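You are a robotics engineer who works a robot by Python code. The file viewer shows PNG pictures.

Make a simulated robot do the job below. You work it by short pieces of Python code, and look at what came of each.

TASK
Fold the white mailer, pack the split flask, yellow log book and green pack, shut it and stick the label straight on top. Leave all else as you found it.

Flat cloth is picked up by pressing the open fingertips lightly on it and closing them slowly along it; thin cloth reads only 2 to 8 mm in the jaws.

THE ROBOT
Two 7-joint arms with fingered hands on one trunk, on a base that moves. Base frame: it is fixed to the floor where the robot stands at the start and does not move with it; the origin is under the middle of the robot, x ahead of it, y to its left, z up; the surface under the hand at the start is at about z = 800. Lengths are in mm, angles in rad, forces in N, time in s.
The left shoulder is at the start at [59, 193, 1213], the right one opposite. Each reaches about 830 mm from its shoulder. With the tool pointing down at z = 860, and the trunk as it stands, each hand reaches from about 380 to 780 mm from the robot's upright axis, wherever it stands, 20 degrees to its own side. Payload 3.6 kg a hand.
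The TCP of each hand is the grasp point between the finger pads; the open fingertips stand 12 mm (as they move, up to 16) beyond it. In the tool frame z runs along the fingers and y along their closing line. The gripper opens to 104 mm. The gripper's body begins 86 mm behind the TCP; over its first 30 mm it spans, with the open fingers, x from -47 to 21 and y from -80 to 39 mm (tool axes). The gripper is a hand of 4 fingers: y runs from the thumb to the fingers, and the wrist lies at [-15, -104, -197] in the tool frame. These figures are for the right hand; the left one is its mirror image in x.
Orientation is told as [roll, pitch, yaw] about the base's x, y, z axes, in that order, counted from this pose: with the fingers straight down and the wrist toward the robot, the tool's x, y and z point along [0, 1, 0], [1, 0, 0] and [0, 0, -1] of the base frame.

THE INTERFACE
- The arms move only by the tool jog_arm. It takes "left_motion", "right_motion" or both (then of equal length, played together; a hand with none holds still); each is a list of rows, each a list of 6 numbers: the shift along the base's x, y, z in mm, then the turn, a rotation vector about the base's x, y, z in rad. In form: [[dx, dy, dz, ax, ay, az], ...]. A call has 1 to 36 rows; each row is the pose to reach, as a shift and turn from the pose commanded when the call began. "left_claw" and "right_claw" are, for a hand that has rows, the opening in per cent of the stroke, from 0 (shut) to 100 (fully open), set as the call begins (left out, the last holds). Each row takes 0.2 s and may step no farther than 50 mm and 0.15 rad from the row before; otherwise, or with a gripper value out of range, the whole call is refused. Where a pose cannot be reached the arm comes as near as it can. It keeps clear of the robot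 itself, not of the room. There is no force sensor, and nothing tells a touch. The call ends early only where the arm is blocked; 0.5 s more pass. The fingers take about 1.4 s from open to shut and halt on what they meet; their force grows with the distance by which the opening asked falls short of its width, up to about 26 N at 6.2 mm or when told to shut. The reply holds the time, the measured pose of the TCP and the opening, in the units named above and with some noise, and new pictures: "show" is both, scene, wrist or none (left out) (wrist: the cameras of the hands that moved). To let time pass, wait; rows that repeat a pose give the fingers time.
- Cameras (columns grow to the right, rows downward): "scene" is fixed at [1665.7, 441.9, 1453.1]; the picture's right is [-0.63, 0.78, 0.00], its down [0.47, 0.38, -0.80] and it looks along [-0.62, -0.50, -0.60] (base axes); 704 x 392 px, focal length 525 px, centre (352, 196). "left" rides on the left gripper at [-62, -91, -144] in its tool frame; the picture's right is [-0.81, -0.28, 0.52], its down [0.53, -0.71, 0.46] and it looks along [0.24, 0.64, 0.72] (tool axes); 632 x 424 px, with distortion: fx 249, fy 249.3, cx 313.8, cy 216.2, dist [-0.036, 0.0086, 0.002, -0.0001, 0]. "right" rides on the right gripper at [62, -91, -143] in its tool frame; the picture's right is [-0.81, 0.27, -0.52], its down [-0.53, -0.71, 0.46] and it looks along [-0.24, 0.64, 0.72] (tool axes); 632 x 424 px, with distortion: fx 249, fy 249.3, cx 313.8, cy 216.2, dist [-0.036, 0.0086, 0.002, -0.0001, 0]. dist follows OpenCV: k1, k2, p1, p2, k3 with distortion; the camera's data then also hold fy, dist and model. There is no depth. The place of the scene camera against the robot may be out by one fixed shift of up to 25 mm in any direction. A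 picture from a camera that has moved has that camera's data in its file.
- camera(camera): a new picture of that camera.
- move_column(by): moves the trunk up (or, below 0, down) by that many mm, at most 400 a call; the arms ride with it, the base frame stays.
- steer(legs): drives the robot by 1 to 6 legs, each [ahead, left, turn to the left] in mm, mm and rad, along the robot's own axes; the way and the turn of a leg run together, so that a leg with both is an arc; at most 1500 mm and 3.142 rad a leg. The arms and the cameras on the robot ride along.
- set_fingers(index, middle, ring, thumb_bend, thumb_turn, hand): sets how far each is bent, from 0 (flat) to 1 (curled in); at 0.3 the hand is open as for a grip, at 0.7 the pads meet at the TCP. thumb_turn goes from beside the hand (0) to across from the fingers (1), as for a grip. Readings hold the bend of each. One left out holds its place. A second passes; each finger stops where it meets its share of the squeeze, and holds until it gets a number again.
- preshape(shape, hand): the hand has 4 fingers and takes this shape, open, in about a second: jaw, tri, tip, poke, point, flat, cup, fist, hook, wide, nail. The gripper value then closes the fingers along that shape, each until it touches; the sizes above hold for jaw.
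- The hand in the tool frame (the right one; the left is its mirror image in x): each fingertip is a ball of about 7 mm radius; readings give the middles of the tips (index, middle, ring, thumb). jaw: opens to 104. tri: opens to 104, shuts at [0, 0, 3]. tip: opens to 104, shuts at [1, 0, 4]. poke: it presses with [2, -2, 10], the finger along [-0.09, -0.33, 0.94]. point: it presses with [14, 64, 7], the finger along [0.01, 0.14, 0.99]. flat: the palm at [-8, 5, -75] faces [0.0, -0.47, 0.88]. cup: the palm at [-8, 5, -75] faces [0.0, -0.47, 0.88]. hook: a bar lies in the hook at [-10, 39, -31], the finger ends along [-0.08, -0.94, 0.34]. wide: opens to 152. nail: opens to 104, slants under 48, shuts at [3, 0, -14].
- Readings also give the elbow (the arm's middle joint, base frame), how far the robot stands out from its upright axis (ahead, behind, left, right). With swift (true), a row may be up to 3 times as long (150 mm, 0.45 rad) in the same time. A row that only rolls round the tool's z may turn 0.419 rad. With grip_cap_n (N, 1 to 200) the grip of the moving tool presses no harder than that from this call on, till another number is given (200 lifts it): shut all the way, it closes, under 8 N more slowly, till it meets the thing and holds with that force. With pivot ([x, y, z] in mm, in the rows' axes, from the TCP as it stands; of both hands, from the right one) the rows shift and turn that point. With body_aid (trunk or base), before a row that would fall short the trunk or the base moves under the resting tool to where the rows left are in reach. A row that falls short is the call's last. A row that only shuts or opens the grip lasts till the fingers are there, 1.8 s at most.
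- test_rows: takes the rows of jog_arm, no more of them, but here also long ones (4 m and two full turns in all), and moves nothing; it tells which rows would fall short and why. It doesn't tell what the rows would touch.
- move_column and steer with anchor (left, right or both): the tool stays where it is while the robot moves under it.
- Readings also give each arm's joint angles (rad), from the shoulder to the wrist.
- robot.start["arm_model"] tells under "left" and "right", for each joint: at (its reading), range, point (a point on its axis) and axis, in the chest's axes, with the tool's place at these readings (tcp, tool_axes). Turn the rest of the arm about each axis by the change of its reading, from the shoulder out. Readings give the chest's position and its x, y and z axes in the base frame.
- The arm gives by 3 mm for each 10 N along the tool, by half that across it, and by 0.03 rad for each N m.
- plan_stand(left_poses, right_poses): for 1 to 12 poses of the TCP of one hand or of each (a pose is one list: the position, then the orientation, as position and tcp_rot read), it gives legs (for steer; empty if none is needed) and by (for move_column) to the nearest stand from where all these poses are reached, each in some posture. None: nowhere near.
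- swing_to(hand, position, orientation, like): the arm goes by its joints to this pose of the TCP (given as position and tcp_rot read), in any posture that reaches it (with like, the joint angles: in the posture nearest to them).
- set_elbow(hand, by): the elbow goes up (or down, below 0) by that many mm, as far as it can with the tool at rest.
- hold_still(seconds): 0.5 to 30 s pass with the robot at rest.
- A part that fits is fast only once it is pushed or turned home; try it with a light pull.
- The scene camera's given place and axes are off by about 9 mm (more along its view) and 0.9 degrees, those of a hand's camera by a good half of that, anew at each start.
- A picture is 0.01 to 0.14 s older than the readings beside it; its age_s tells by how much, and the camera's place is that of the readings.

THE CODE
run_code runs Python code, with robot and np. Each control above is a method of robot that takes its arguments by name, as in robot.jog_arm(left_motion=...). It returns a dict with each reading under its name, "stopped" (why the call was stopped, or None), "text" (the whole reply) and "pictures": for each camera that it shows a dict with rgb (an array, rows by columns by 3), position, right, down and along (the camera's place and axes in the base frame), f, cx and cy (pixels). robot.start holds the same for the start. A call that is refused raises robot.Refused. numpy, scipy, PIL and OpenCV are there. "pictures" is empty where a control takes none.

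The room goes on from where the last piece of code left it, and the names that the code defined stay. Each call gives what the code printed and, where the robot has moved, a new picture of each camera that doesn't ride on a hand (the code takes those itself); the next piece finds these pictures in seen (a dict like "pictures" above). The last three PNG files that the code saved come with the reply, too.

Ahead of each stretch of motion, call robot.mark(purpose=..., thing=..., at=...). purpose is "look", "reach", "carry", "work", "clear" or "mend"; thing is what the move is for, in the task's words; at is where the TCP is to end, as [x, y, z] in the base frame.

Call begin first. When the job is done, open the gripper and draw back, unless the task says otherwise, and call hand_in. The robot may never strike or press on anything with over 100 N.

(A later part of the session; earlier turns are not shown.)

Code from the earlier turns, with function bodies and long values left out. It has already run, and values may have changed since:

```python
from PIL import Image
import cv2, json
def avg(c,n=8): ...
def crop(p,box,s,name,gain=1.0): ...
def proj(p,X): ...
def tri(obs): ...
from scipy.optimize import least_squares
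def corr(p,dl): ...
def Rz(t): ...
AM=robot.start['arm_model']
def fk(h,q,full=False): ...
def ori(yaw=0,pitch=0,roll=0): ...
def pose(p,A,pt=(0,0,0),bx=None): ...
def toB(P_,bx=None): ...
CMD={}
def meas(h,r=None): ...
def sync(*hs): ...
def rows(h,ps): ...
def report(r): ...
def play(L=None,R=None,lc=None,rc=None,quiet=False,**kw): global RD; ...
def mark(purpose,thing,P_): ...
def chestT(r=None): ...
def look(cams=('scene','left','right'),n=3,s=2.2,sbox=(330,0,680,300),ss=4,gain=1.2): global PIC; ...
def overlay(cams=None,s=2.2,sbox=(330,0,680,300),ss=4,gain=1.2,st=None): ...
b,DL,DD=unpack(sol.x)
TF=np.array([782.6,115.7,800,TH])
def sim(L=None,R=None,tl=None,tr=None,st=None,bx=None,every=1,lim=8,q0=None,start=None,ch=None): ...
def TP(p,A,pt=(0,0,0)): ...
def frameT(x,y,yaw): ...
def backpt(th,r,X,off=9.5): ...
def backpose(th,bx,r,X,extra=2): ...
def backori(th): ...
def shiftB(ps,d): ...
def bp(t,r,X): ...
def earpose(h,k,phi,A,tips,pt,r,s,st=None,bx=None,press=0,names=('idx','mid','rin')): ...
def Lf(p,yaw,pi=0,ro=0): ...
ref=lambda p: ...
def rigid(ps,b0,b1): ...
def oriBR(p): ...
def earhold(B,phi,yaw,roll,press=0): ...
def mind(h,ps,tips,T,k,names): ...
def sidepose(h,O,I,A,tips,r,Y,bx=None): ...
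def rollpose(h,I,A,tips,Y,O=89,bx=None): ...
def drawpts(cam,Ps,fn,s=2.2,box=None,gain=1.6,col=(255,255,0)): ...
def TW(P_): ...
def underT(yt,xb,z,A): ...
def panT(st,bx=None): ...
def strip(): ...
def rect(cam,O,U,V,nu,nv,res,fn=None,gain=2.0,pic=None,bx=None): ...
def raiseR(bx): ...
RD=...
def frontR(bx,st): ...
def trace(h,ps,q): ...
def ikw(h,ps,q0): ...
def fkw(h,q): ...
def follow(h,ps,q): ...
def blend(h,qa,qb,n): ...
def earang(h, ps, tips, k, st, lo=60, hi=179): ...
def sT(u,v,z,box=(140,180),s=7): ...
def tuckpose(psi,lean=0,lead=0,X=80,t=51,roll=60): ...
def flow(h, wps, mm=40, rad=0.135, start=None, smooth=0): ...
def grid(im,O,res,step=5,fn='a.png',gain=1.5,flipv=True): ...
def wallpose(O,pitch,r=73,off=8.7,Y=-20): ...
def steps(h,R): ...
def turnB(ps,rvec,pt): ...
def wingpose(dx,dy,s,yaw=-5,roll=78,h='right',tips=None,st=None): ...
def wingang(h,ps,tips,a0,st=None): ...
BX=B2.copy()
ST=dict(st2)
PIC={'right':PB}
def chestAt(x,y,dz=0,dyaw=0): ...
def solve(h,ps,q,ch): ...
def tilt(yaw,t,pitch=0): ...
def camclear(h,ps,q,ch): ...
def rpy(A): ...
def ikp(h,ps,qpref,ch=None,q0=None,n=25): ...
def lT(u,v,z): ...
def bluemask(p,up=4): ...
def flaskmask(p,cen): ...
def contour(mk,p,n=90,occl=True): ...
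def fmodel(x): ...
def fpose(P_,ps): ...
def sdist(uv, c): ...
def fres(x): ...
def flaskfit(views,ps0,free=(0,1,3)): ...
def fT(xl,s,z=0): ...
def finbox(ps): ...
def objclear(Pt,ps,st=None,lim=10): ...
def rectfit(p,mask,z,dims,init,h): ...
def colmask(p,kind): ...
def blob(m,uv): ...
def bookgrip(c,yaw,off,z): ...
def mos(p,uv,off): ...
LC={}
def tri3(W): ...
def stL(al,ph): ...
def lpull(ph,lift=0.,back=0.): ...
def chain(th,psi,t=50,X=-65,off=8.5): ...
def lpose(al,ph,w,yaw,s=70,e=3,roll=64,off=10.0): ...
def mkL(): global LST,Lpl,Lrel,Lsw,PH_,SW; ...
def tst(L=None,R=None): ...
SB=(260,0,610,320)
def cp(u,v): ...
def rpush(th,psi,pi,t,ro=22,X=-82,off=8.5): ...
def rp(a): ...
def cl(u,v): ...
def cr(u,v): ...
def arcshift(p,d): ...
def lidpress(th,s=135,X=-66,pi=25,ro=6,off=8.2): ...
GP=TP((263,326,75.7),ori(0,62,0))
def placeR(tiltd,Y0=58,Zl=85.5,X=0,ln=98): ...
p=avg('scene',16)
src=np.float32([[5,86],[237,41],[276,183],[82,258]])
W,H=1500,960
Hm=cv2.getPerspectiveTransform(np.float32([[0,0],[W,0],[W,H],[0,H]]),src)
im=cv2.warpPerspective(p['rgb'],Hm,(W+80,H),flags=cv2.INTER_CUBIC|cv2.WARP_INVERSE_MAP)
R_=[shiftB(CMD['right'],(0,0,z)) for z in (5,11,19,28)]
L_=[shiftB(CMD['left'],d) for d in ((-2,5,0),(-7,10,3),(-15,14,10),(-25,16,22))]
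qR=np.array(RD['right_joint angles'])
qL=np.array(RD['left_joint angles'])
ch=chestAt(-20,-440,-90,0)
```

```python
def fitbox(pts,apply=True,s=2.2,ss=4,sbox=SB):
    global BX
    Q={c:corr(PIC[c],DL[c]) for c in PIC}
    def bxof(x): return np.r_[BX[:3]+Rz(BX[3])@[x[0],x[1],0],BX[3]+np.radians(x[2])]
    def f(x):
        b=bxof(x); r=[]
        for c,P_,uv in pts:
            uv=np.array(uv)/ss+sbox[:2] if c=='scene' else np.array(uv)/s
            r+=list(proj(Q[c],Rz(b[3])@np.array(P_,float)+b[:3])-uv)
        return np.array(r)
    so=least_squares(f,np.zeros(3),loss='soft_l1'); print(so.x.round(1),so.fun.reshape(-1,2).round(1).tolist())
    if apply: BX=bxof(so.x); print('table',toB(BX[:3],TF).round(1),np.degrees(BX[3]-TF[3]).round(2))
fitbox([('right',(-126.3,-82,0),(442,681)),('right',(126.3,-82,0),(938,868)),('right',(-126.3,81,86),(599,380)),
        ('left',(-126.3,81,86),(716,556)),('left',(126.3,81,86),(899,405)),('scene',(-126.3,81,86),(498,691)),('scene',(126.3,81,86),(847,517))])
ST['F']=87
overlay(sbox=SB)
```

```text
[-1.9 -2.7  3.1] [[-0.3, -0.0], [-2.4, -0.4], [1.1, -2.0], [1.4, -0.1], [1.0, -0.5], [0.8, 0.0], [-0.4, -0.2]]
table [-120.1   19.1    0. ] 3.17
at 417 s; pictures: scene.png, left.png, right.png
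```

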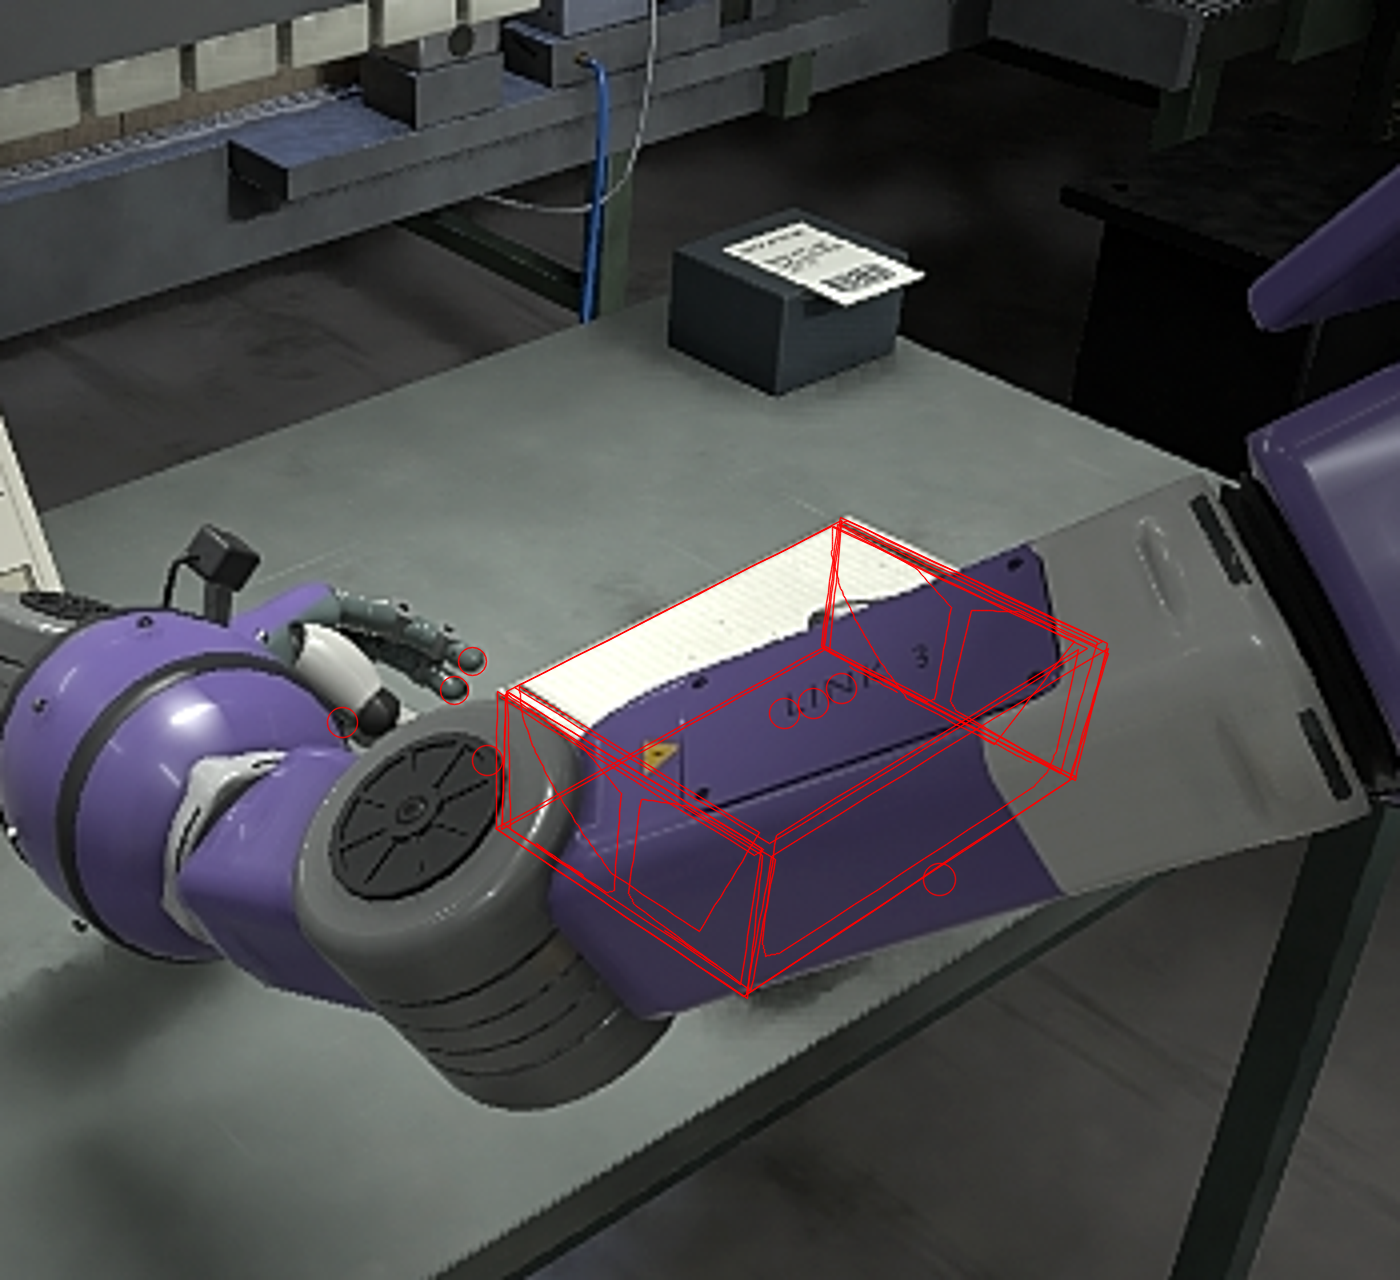

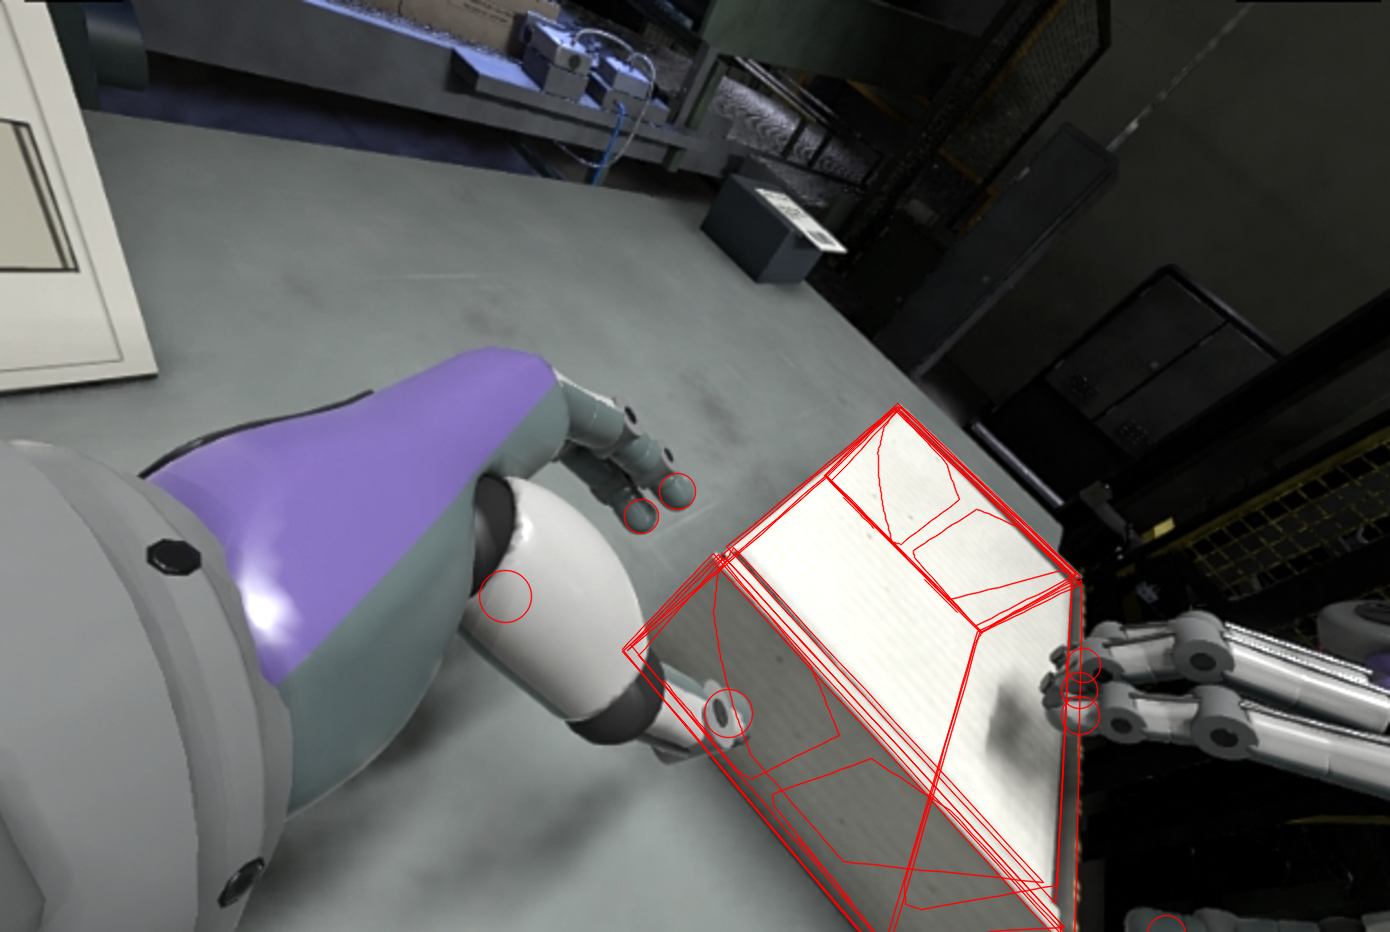

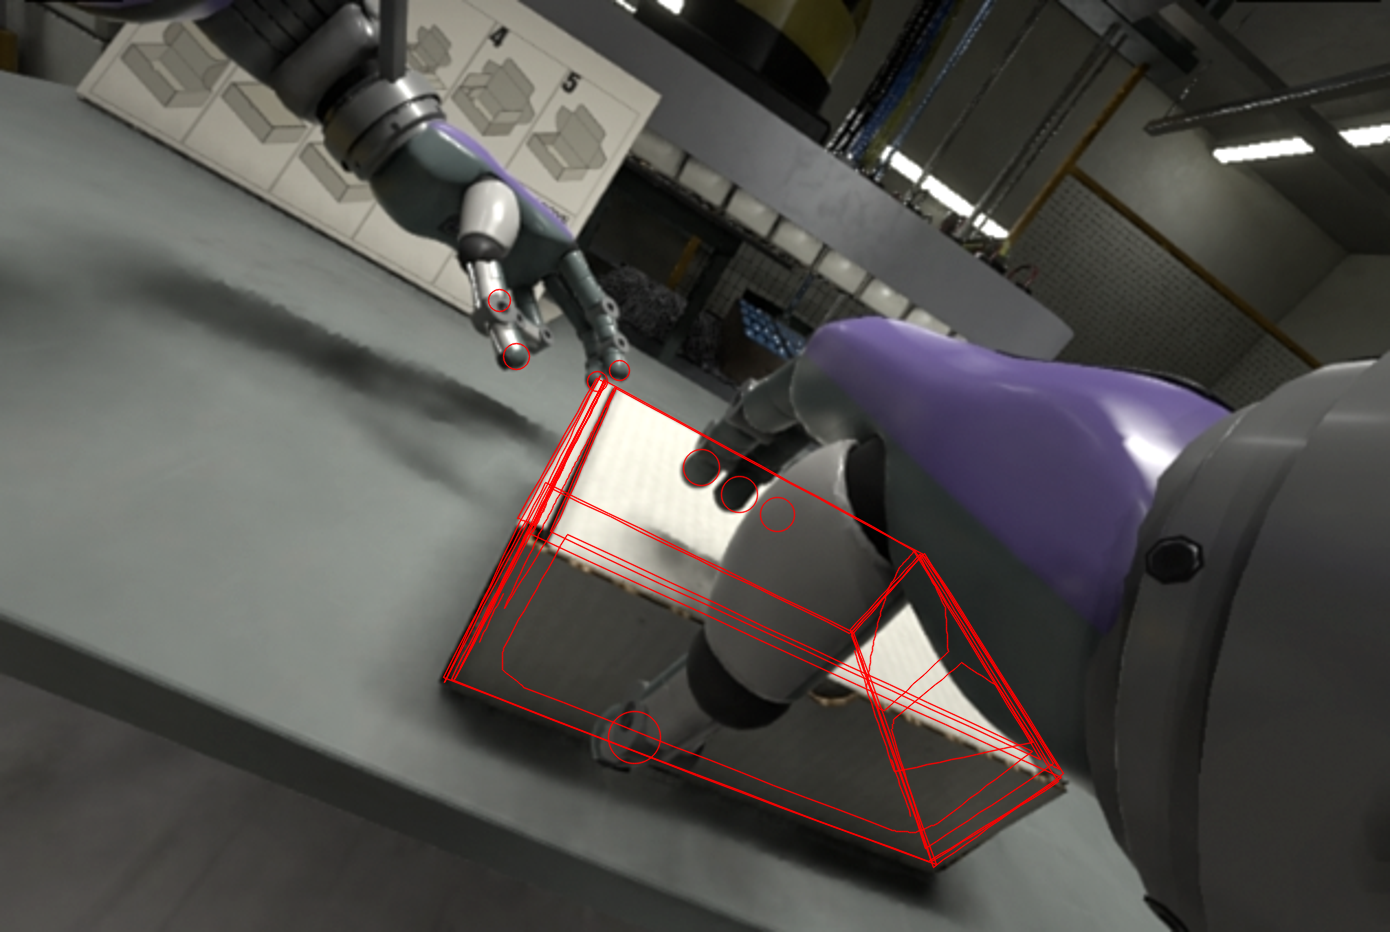

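```python
AT=ori(-34,-10,-42)
L_=flow('left',[pose((-175,70,150),ori(-34,-4,-52)),pose((-200,50,245),AT)],mm=22)
R_=flow('right',[TP((-150,-40,160),ori(0,29,4)),TP((-10,45,192),ori(0,40,2)),TP((130,110,215),ori(0,52,0))],mm=46)
print(len(L_),len(R_),steps('left',L_),steps('right',R_),tst(L_,R_))
sim(L_,R_,lim=25)
b=RD['robot x, y, heading']; d=TW((-20,-440,0))[:2]-np.array(b[:2]); leg=[float(d@[np.cos(b[2]),np.sin(b[2])]),float(d@[-np.sin(b[2]),np.cos(b[2])]),0.]; print(leg)
```

```text
8 9 [21.41  0.05] [44.85  0.06] every row is in reach
0  L q4=1.1 q6=-1.2 {B: mid6:23o, EBl: mid6:24o, Ol: mid6:21o} R q4=2.2 q6=-1.7 {}
1  L q4=1.2 q6=-1.2 {} R q4=2.2 q6=-1.7 {}
2  L q4=1.3 q6=-1.2 {} R q4=2.2 q6=-1.6 {}
3  L q4=1.3 q6=-1.2 {} R q4=2.3 q6=-1.5 {}
4  L q4=1.4 q6=-1.2 {} R q4=2.2 q6=-1.4 {}
5  L q4=1.5 q6=-1.2 {} R q4=2.2 q6=-1.2 {}
6  L q4=1.5 q6=-1.3 {} R q4=2.2 q6=-1.1 {}
7  L q4=1.5 q6=-1.3 {} R q4=2.1 q6=-1.0 {}
8  L q4=1.5 q6=-1.3 {} R q4=2.0 q6=-0.8 {}
[37.80511834990348, -87.8974519307199, 0.0]
at 417 s; pictures: scene
```

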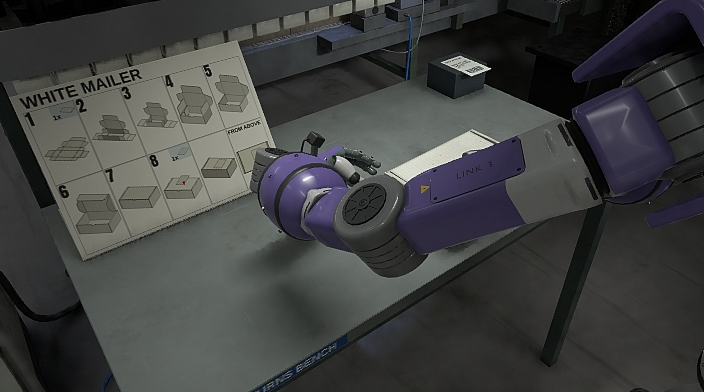

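```python
mark('reach','label',GP)
ok=play(L_,R_,quiet=True)
if ok:
    RD=robot.preshape(shape='tri',hand='right')
    RD=robot.steer(legs=[leg]); print(RD['stopped'],RD['robot x, y, heading'],toB(np.r_[RD['robot x, y, heading'][:2],800],TF))
    if not RD['stopped']:
        RD=robot.move_column(by=-90)
    sync('left','right'); report(RD); print(RD['stands out'],RD['trunk travel left (down, up)'],toB(CMD['right'][0],TF))
look(['scene','left','right'],4,sbox=SB)
```

```text
None [909.8, 538.6, -1.991] [ -19.57 -441.18    0.  ]
left tcp [-107.2   65.7  156.1] err [0. 0. 0.] [0. 0. 0.] w 68.1 bend [0.44, 0.45, 0.95, 0.44, 0.99] elbow [-343. -184.  215.]
   tips [[-76.8, 94.2, 152.0], [-89.6, 99.4, 141.3], [-154.8, 94.0, 180.7], [-128.5, 29.7, 161.4]] q [ 1.1   1.11 -0.21  1.61  1.85 -1.48  0.2 ]
right tcp [350.5  94.1 126.2] err [0. 0. 0.] [0. 0. 0.] w 102.6 bend [0.31, 0.3, 0.95, 0.3, 0.97] elbow [ 454. -380.   67.]
   tips [[344.3, 133.2, 168.8], [360.4, 132.5, 170.4], [373.1, 45.4, 154.6], [348.7, 59.3, 79.3]] q [ 0.8   0.57 -0.43  2.09 -0.21 -0.66  0.79]
t 423.4 stopped None chest [  87. -406.  331.] {}
[659.0, 272.0, 564.0, 425.0] [-353.0, 183.0] [224.67 132.46 126.2 ]
at 423 s; pictures: scene, scene.png, left.png, right.png
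```

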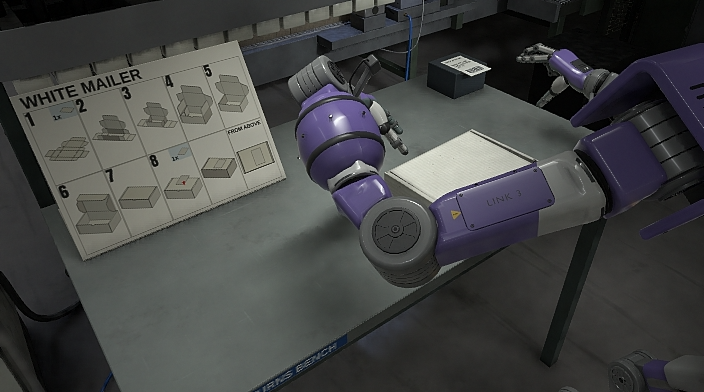

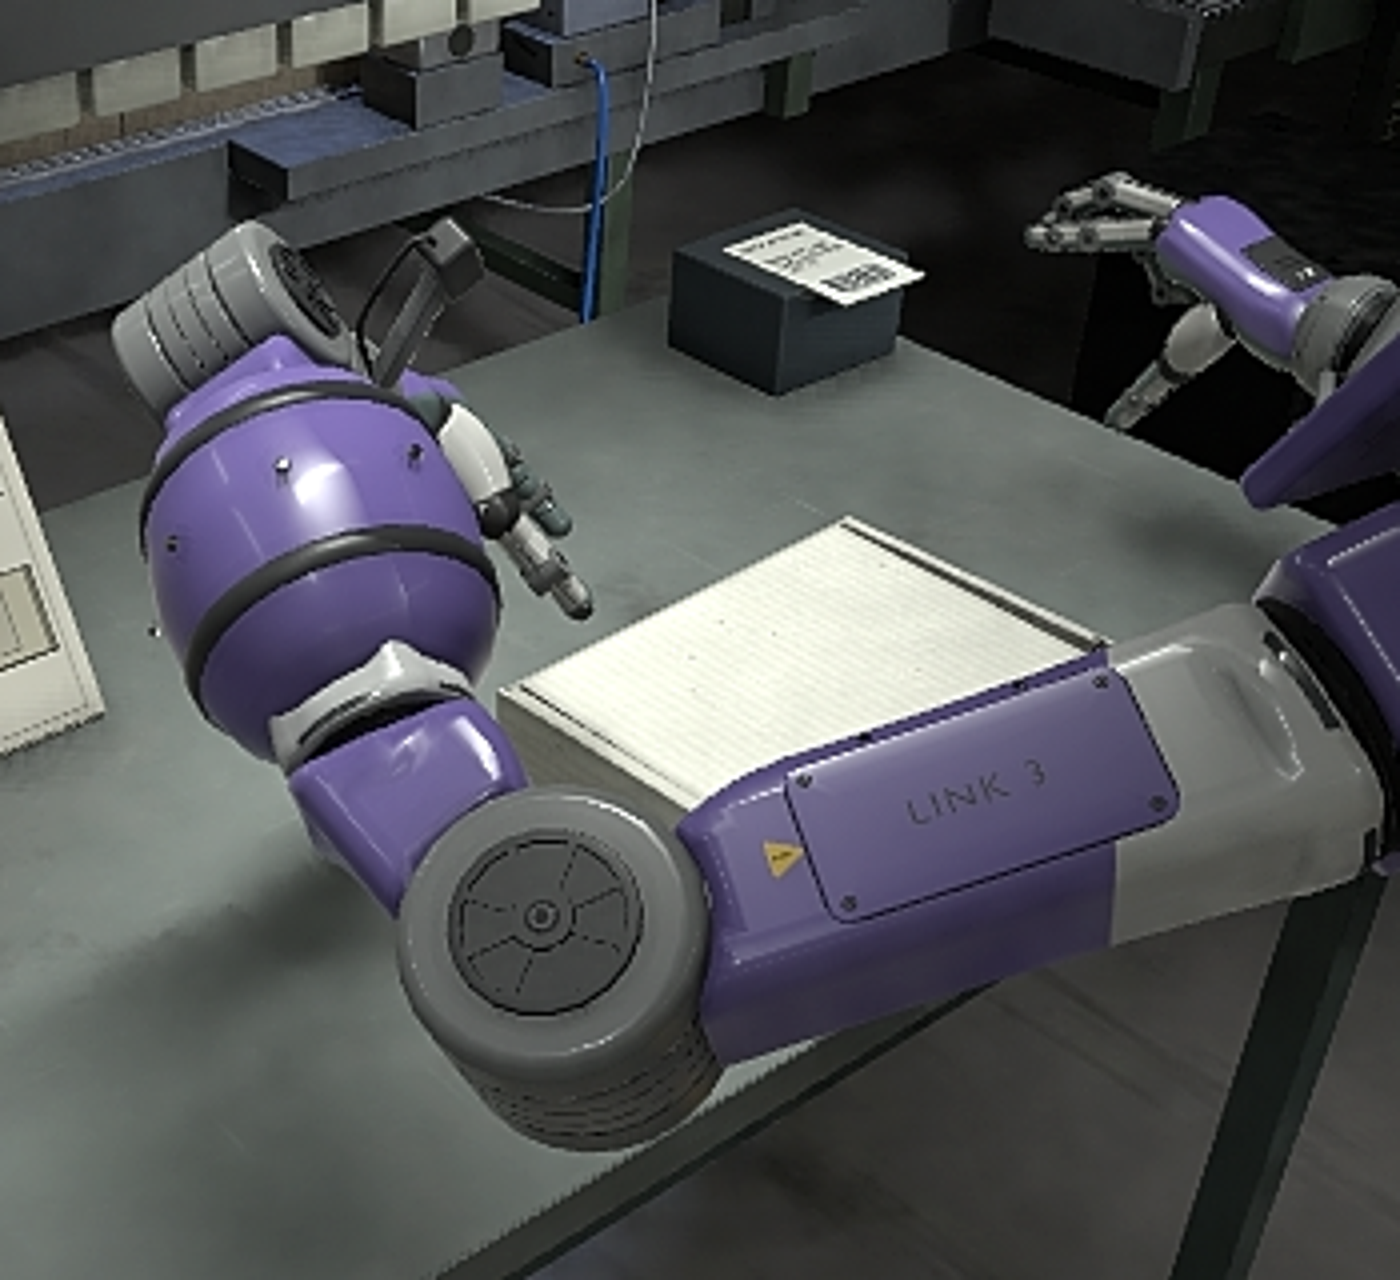

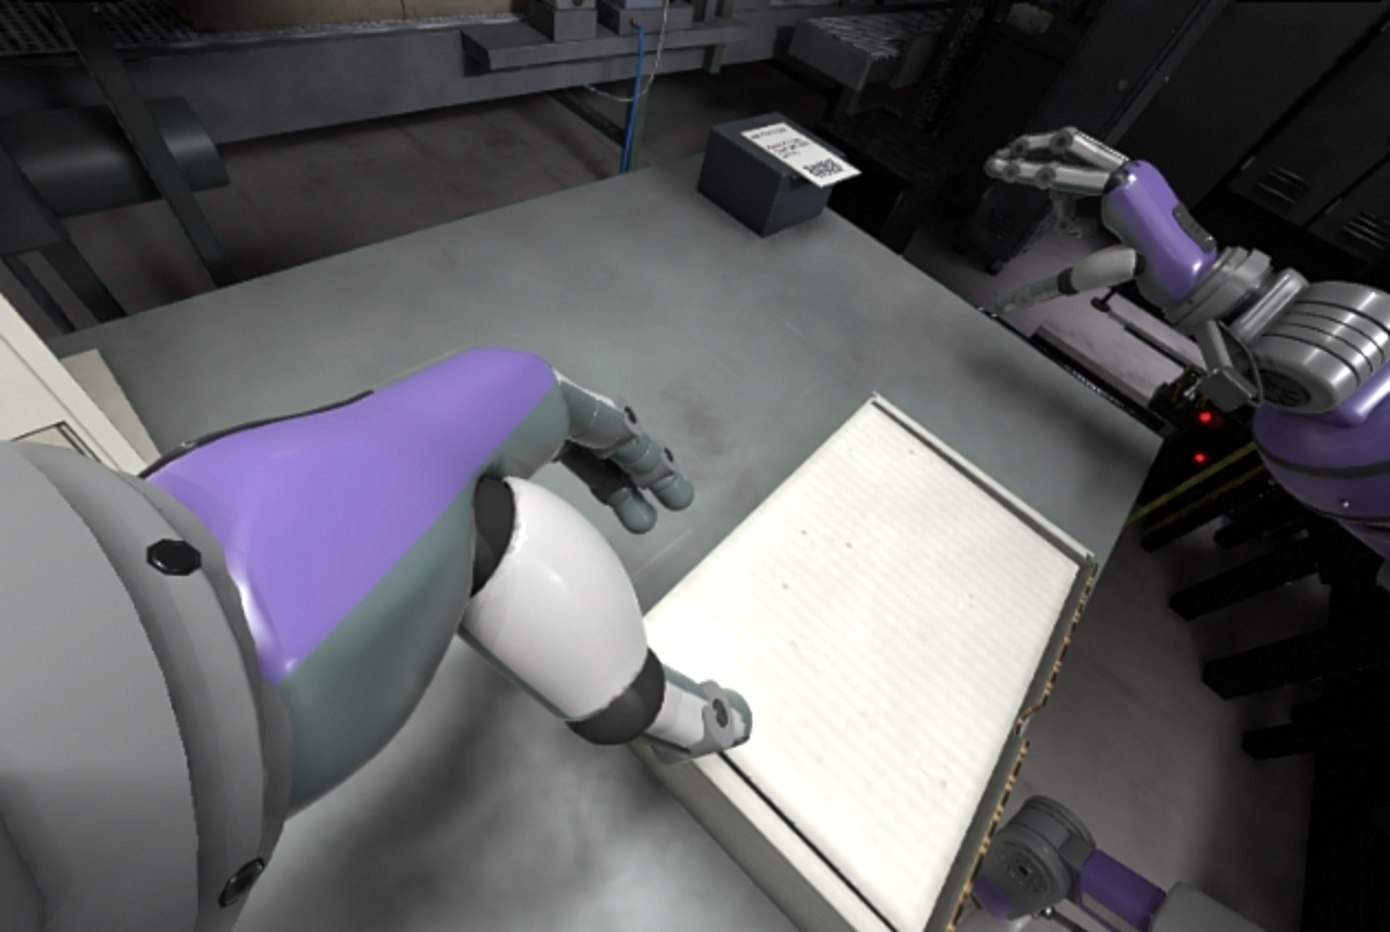

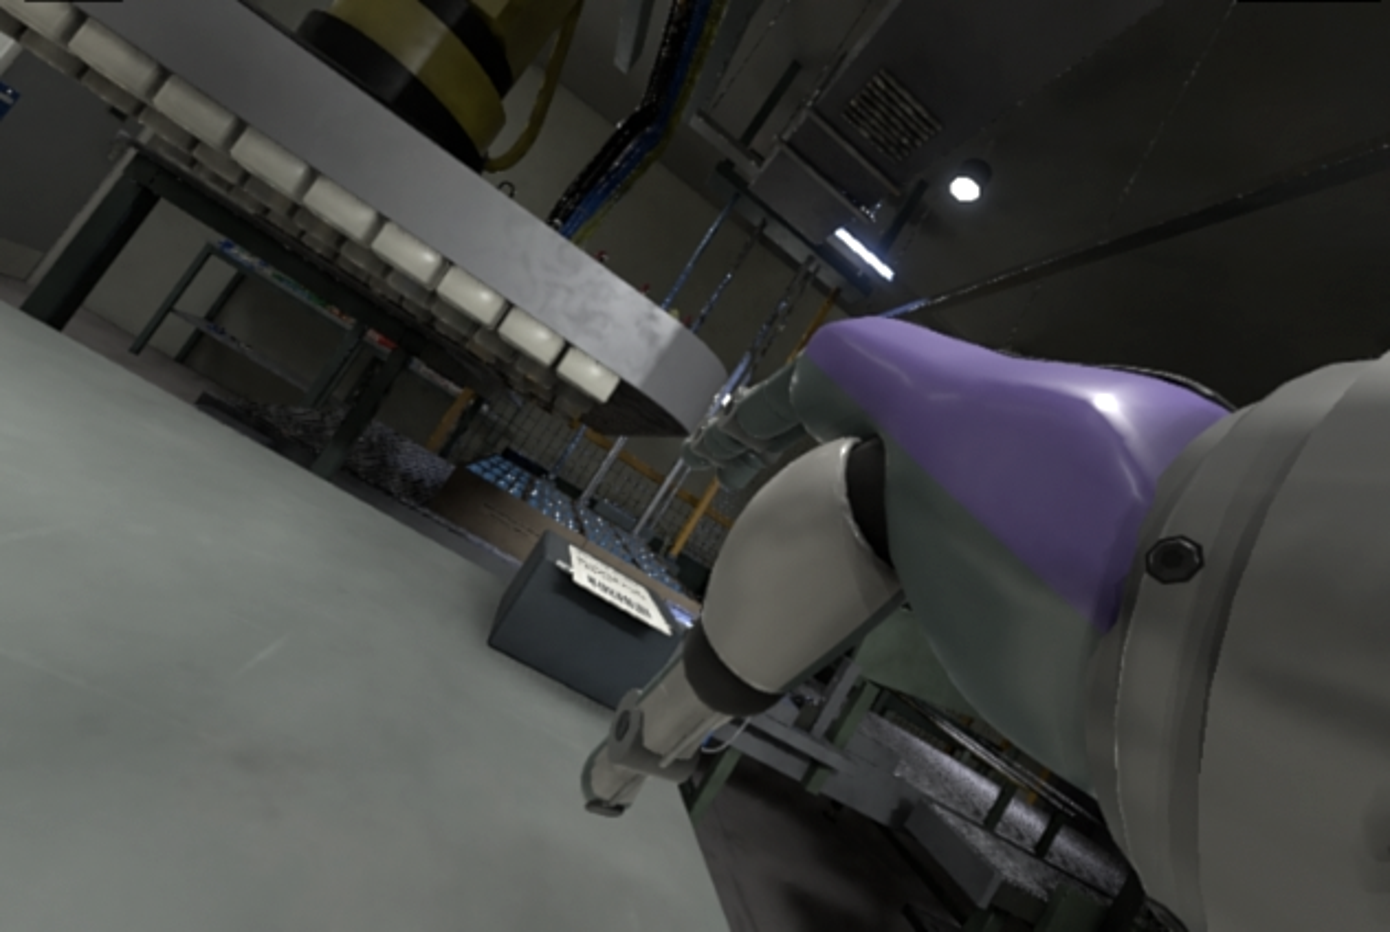

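```python
for c in PIC: PIC[c]=avg(c,10)
crop(PIC['left'],(310,40,400,110),14,'left.png',1.0); crop(PIC['right'],(215,230,325,325),12,'right.png',1.3); crop(PIC['scene'],(420,45,500,105),15,'scene.png',1.0)
for c in PIC:
    print(c,{k:proj(corr(PIC[c],DL[c]),TW(v)).round(1).tolist() for k,v in LC.items()})
```

```text
scene {'FL': [471.0, 76.5], 'FR': [491.2, 68.8], 'BL': [440.1, 62.8], 'BR': [458.7, 55.9]}
left {'FL': [373.4, 84.9], 'FR': [391.8, 78.1], 'BL': [336.8, 60.7], 'BR': [355.0, 55.8]}
right {'FL': [260.9, 264.4], 'FR': [306.6, 289.1], 'BL': [258.8, 248.2], 'BR': [292.5, 267.6]}
at 423 s; pictures: left.png, right.png, scene.png
```

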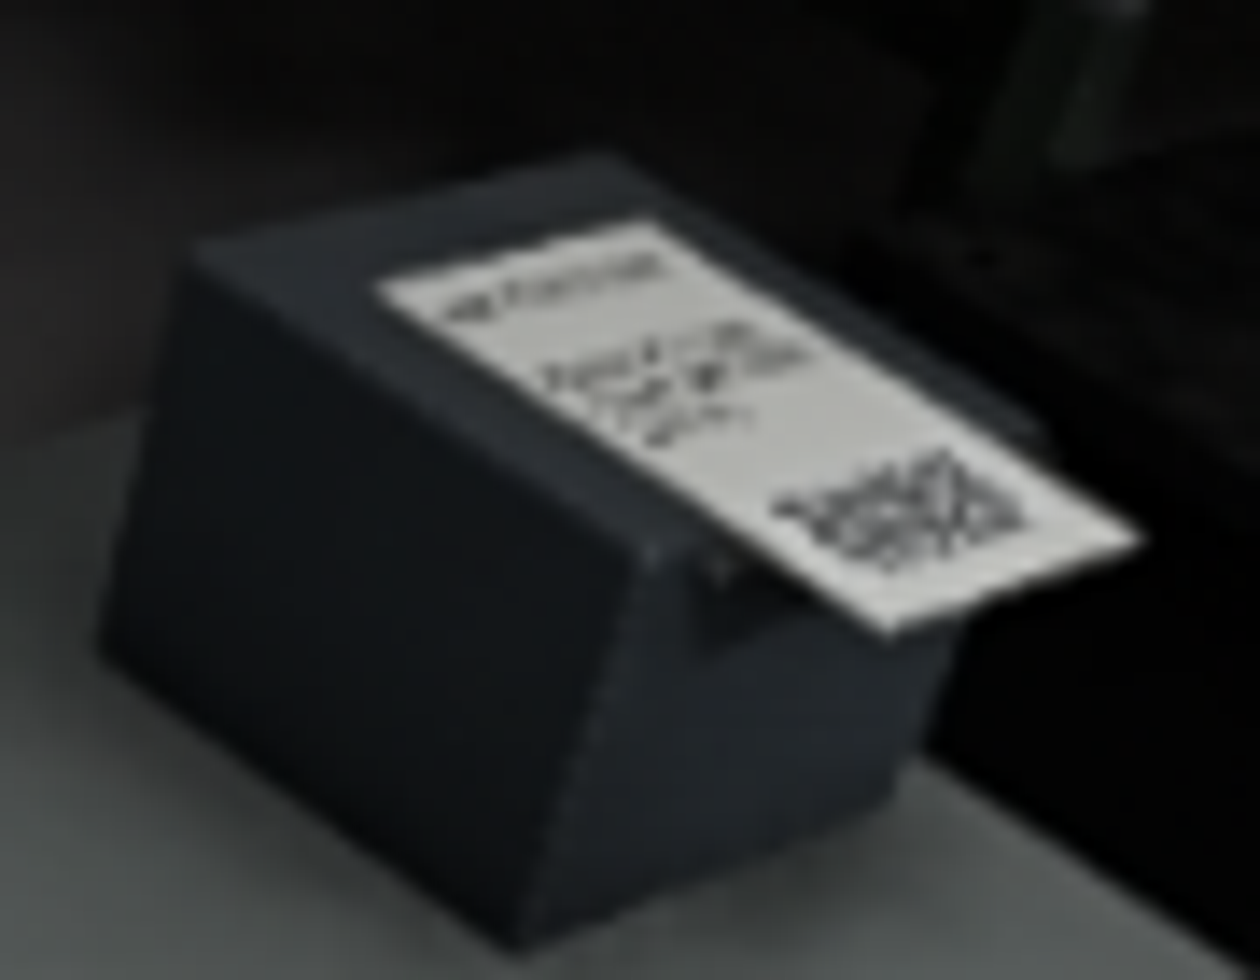

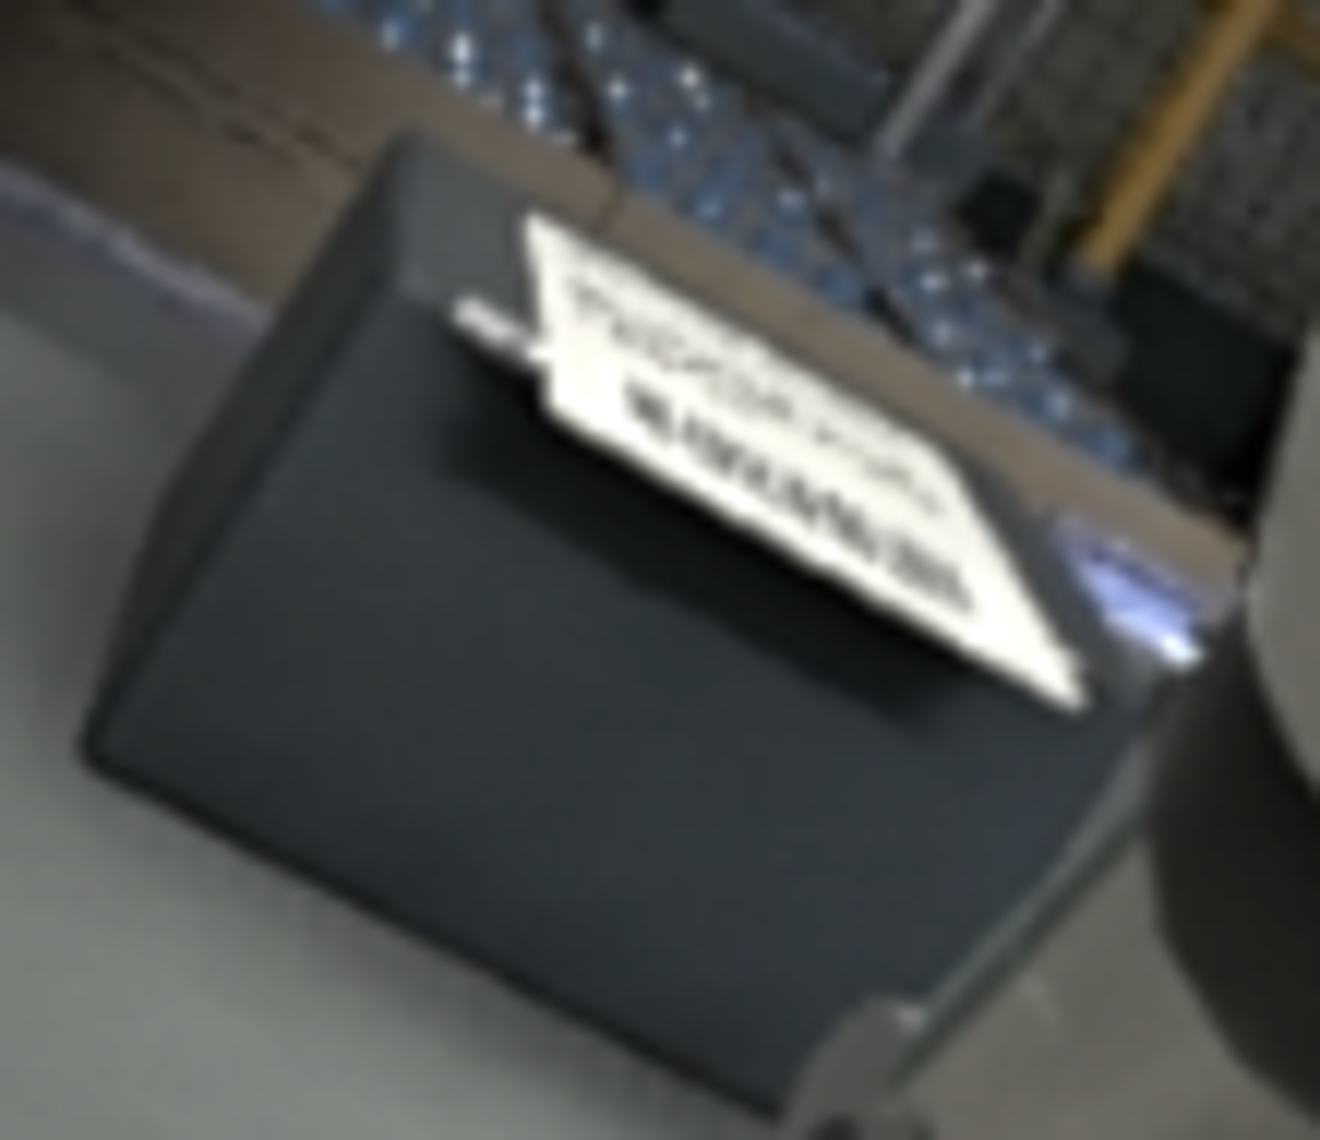

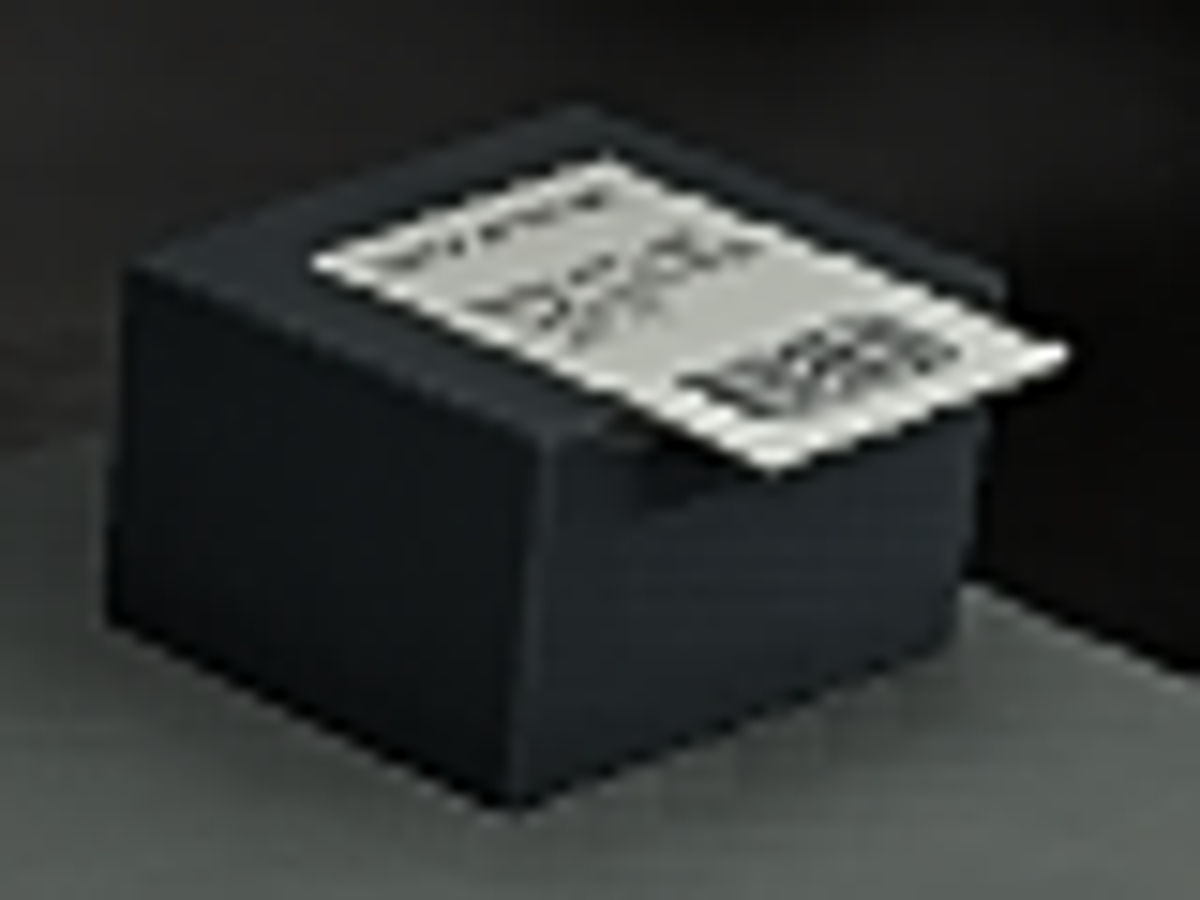

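```python
O={'left':((310,40),14,{'FL':(888,636),'FR':(1150,540),'BL':(370,287),'BR':(648,219)}),
   'right':((215,230),12,{'FL':(548,408),'FR':(1090,716),'BL':(526,210),'BR':(930,438)}),
   'scene':((420,45),15,{'FL':(772,474),'FR':(1078,353),'BL':(302,262),'BR':(606,155)})}
for k in LC:
    X,r=tri([(corr(PIC[c],DL[c]),np.array(O[c][2][k])/O[c][1]+O[c][0]) for c in O]); print(k,toB(X,TF).round(1),r)
X,r=tri([(corr(PIC['left'],DL['left']),np.array((715,565))/14+(310,40)),(corr(PIC['right'],DL['right']),np.array((460,310))/12+(215,230))]); print('bar',toB(X,TF).round(1),r)
PG=TP((263,278,80),ori(-0.5,62,0))
R_=flow('right',[TP((250,225,108),ori(0,58,0)),PG],mm=35)
print(len(R_),tst(R=R_+[GP]) )
q=sim(R=R_+[GP],tr=tri3(35)*[-1,1,1],lim=40)
print(robot.test_rows(right_motion=rows('right',R_+[GP]))['text'])
```

```text
FL [224.3 310.7  73.4] [0.8, 0.3, 0.7]
FR [301.  308.9  74.6] [0.2, 1.2, 1.4]
BL [225.2 427.1  74.6] [0.7, 0.3, 0.6]
BR [298.8 422.9  77. ] [1.0, 1.0, 1.8]
bar [213.2 339.4  72.7] [0.4, 0.4]
5 every row is in reach
0  R q4=2.0 q6=-0.5 {}
1  R q4=1.8 q6=-0.4 {}
2  R q4=1.6 q6=-0.3 {table: fore:38}
3  R q4=1.5 q6=-0.2 {table: fore:24}
4  R q4=1.2 q6=0.0 {table: fore:12}
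5  R q4=0.9 q6=0.2 {block: idx6:8, table: fore:25}
every row is in reach
right fingertips at the last pose, as now bent (base frame): [[450.0, -167.0, 924.0], [434.0, -164.0, 926.0], [438.0, -79.0, 895.0], [456.0, -111.0, 822.0]]
at 423 s; pictures: scene
```

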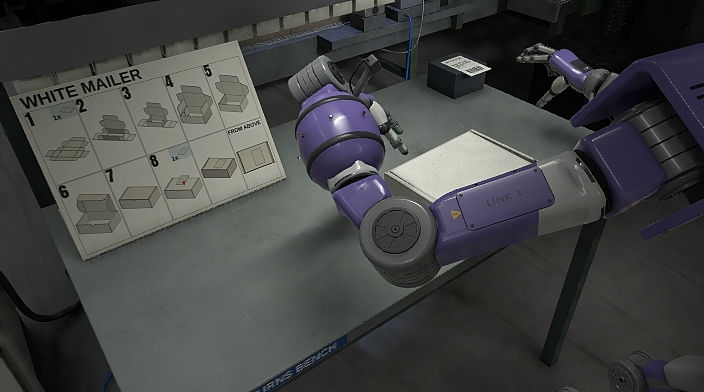

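```python
qR=np.array(RD['right_joint angles']); qL=np.array(RD['left_joint angles']); c,A=chestT()
GP=TP((262.8,324,76),ori(-0.5,60,0)); PG=TP((262.8,276,82),ori(-0.5,60,0))
R_=flow('right',[TP((250,225,110),ori(0,57,0)),PG],mm=35)
for q3 in (-0.43,-0.8,-1.1,-1.4):
    qp=qR.copy(); qp[2]=q3; qp[0]+=(-0.43-q3)*0.6
    q,e=ikp('right',CMD['right'],qp); el=A@fk('right',q,True)[2][3]+c
    print('q',q.round(2),'elbow',toB(el,TF).round(0))
    qq=sim(R=R_+[GP],tr=tri3(35)*[-1,1,1],lim=60,q0={'left':qL,'right':q},every=2); print('  end',qq['right'].round(2))
```

```text
q [ 0.8   0.57 -0.43  2.09 -0.21 -0.66  0.79] elbow [ 354. -334.   67.]
0  R q4=2.0 q6=-0.6 {}
2  R q4=1.7 q6=-0.3 {table: fore:43}
4  R q4=1.3 q6=-0.1 {block: idx6:45, table: fore:19}
5  R q4=1.0 q6=0.1 {block: idx6:8, table: fore:29}
  end [ 1.24  0.11 -0.2   0.95 -0.52  0.1   0.74]
q [ 0.89  0.7  -0.58  2.09 -0.32 -0.7   1.04] elbow [ 387. -326.   95.]
0  R q4=2.0 q6=-0.6 {}
2  R q4=1.7 q6=-0.4 {table: fore:50}
4  R q4=1.3 q6=-0.1 {block: idx6:45, table: fore:20}
5  R q4=1.0 q6=0.1 {block: idx6:8, table: fore:28}
  end [ 1.23  0.07 -0.13  0.95 -0.86  0.13  1.  ]
q [ 1.04  0.83 -0.8   2.09 -0.42 -0.77  1.29] elbow [ 417. -313.  132.]
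0  R q4=2.0 q6=-0.7 {}
2  R q4=1.7 q6=-0.5 {}
4  R q4=1.3 q6=-0.1 {block: idx6:45, table: fore:25}
5  R q4=1.0 q6=0.2 {block: idx6:8, table: fore:28}
  end [ 1.23 -0.03  0.08  0.95 -1.35  0.23  1.29]
q [ 1.26  0.94 -1.08  2.09 -0.49 -0.85  1.53] elbow [ 439. -297.  174.]
0  R q4=2.0 q6=-0.8 {}
2  R q4=1.7 q6=-0.6 {}
4  R q4=1.3 q6=-0.4 {block: idx6:45, table: fore:43}
5  R q4=1.0 q6=-0.3 {block: idx6:8, table: wrist:39}
  end [ 1.4   0.38 -0.9   0.95 -1.56 -0.33  2.4 ]
at 423 s; pictures: none, as the robot has not moved
```

```python
mark('reach','label',GP)
RD=robot.set_elbow(hand='right',by=140); report(RD)
R_=flow('right',[TP((250,225,110),ori(0,57,0)),PG],mm=35)
t=tst(R=R_+[GP]); print(t); q=sim(R=R_+[GP],tr=tri3(35)*[-1,1,1],lim=60); print(q['right'].round(2))
if t.startswith('every'):
    play(R=R_,rc=30); print(toB(meas('right')[0],TF).round(1),toB(RD['right_elbow'],TF).round(0),RD['right_fingertips'])
    look(['scene','left','right'],6,sbox=(400,20,600,170),ss=7)
```

```text
left tcp [-107.1   65.8  156. ] err [ 0.1  0.1 -0.1] [0. 0. 0.] w 68.1 bend [0.44, 0.45, 0.95, 0.44, 0.99] elbow [-343. -185.  213.]
   tips [[-76.7, 94.3, 151.9], [-89.5, 99.5, 141.2], [-154.7, 94.1, 180.6], [-128.4, 29.8, 161.3]] q [ 1.11  1.11 -0.21  1.61  1.85 -1.49  0.2 ]
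right tcp [350.5  94.6 127. ] err [0.  0.5 0.8] [ 4.  0. -1.] w 102.6 bend [0.31, 0.3, 0.95, 0.3, 0.97] elbow [ 553. -332.  209.]
   tips [[344.4, 133.5, 169.8], [360.4, 132.8, 171.4], [373.0, 45.8, 155.2], [348.7, 60.0, 80.0]] q [ 1.47  0.98 -1.34  2.09 -0.52 -0.92  1.68]
t 425.2 stopped None chest [  86. -405.  329.] {}
every row is in reach
0  R q4=2.0 q6=-0.8 {}
1  R q4=1.8 q6=-0.8 {}
2  R q4=1.7 q6=-0.7 {}
3  R q4=1.5 q6=-0.6 {}
4  R q4=1.3 q6=-0.6 {block: idx6:45, table: wrist:45}
5  R q4=1.0 q6=-0.5 {block: idx6:8, table: wrist:39}
[ 1.53  0.45 -1.22  0.96 -1.32 -0.47  2.44]
left tcp [-107.2   65.6  155.9] err [ 0.  -0.1 -0.2] [0. 0. 0.] w 68.1 bend [0.44, 0.45, 0.95, 0.44, 0.99] elbow [-343. -186.  214.]
   tips [[-76.8, 94.1, 151.8], [-89.6, 99.3, 141.1], [-154.8, 93.9, 180.5], [-128.4, 29.6, 161.2]] q [ 1.1   1.11 -0.22  1.61  1.85 -1.49  0.2 ]
right tcp [394.9 234.7  82.4] err [-1.6 -0.6  0.4] [ 5.  2. -5.] w 32.1 bend [0.59, 0.59, 0.95, 0.58, 1.0] elbow [ 483. -255.  163.]
   tips [[387.5, 249.0, 99.7], [404.5, 247.8, 100.2], [417.0, 181.1, 104.1], [394.4, 226.5, 61.1]] q [ 1.46  0.61 -1.23  1.29 -1.09 -0.58  2.18]
t 426.8 stopped None chest [  87. -406.  332.] {"right joints allow a turn about the tool's z of": [4.887, -1.571]}
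[261.2 275.3  82.4] [ 376. -209.  163.] [[8.4, 21.8, 3.4], [-8.6, 22.3, 3.1], [-25.7, -6.8, -55.9], [-0.1, -22.6, 3.4]]
at 427 s; pictures: scene, scene.png, left.png, right.png
```

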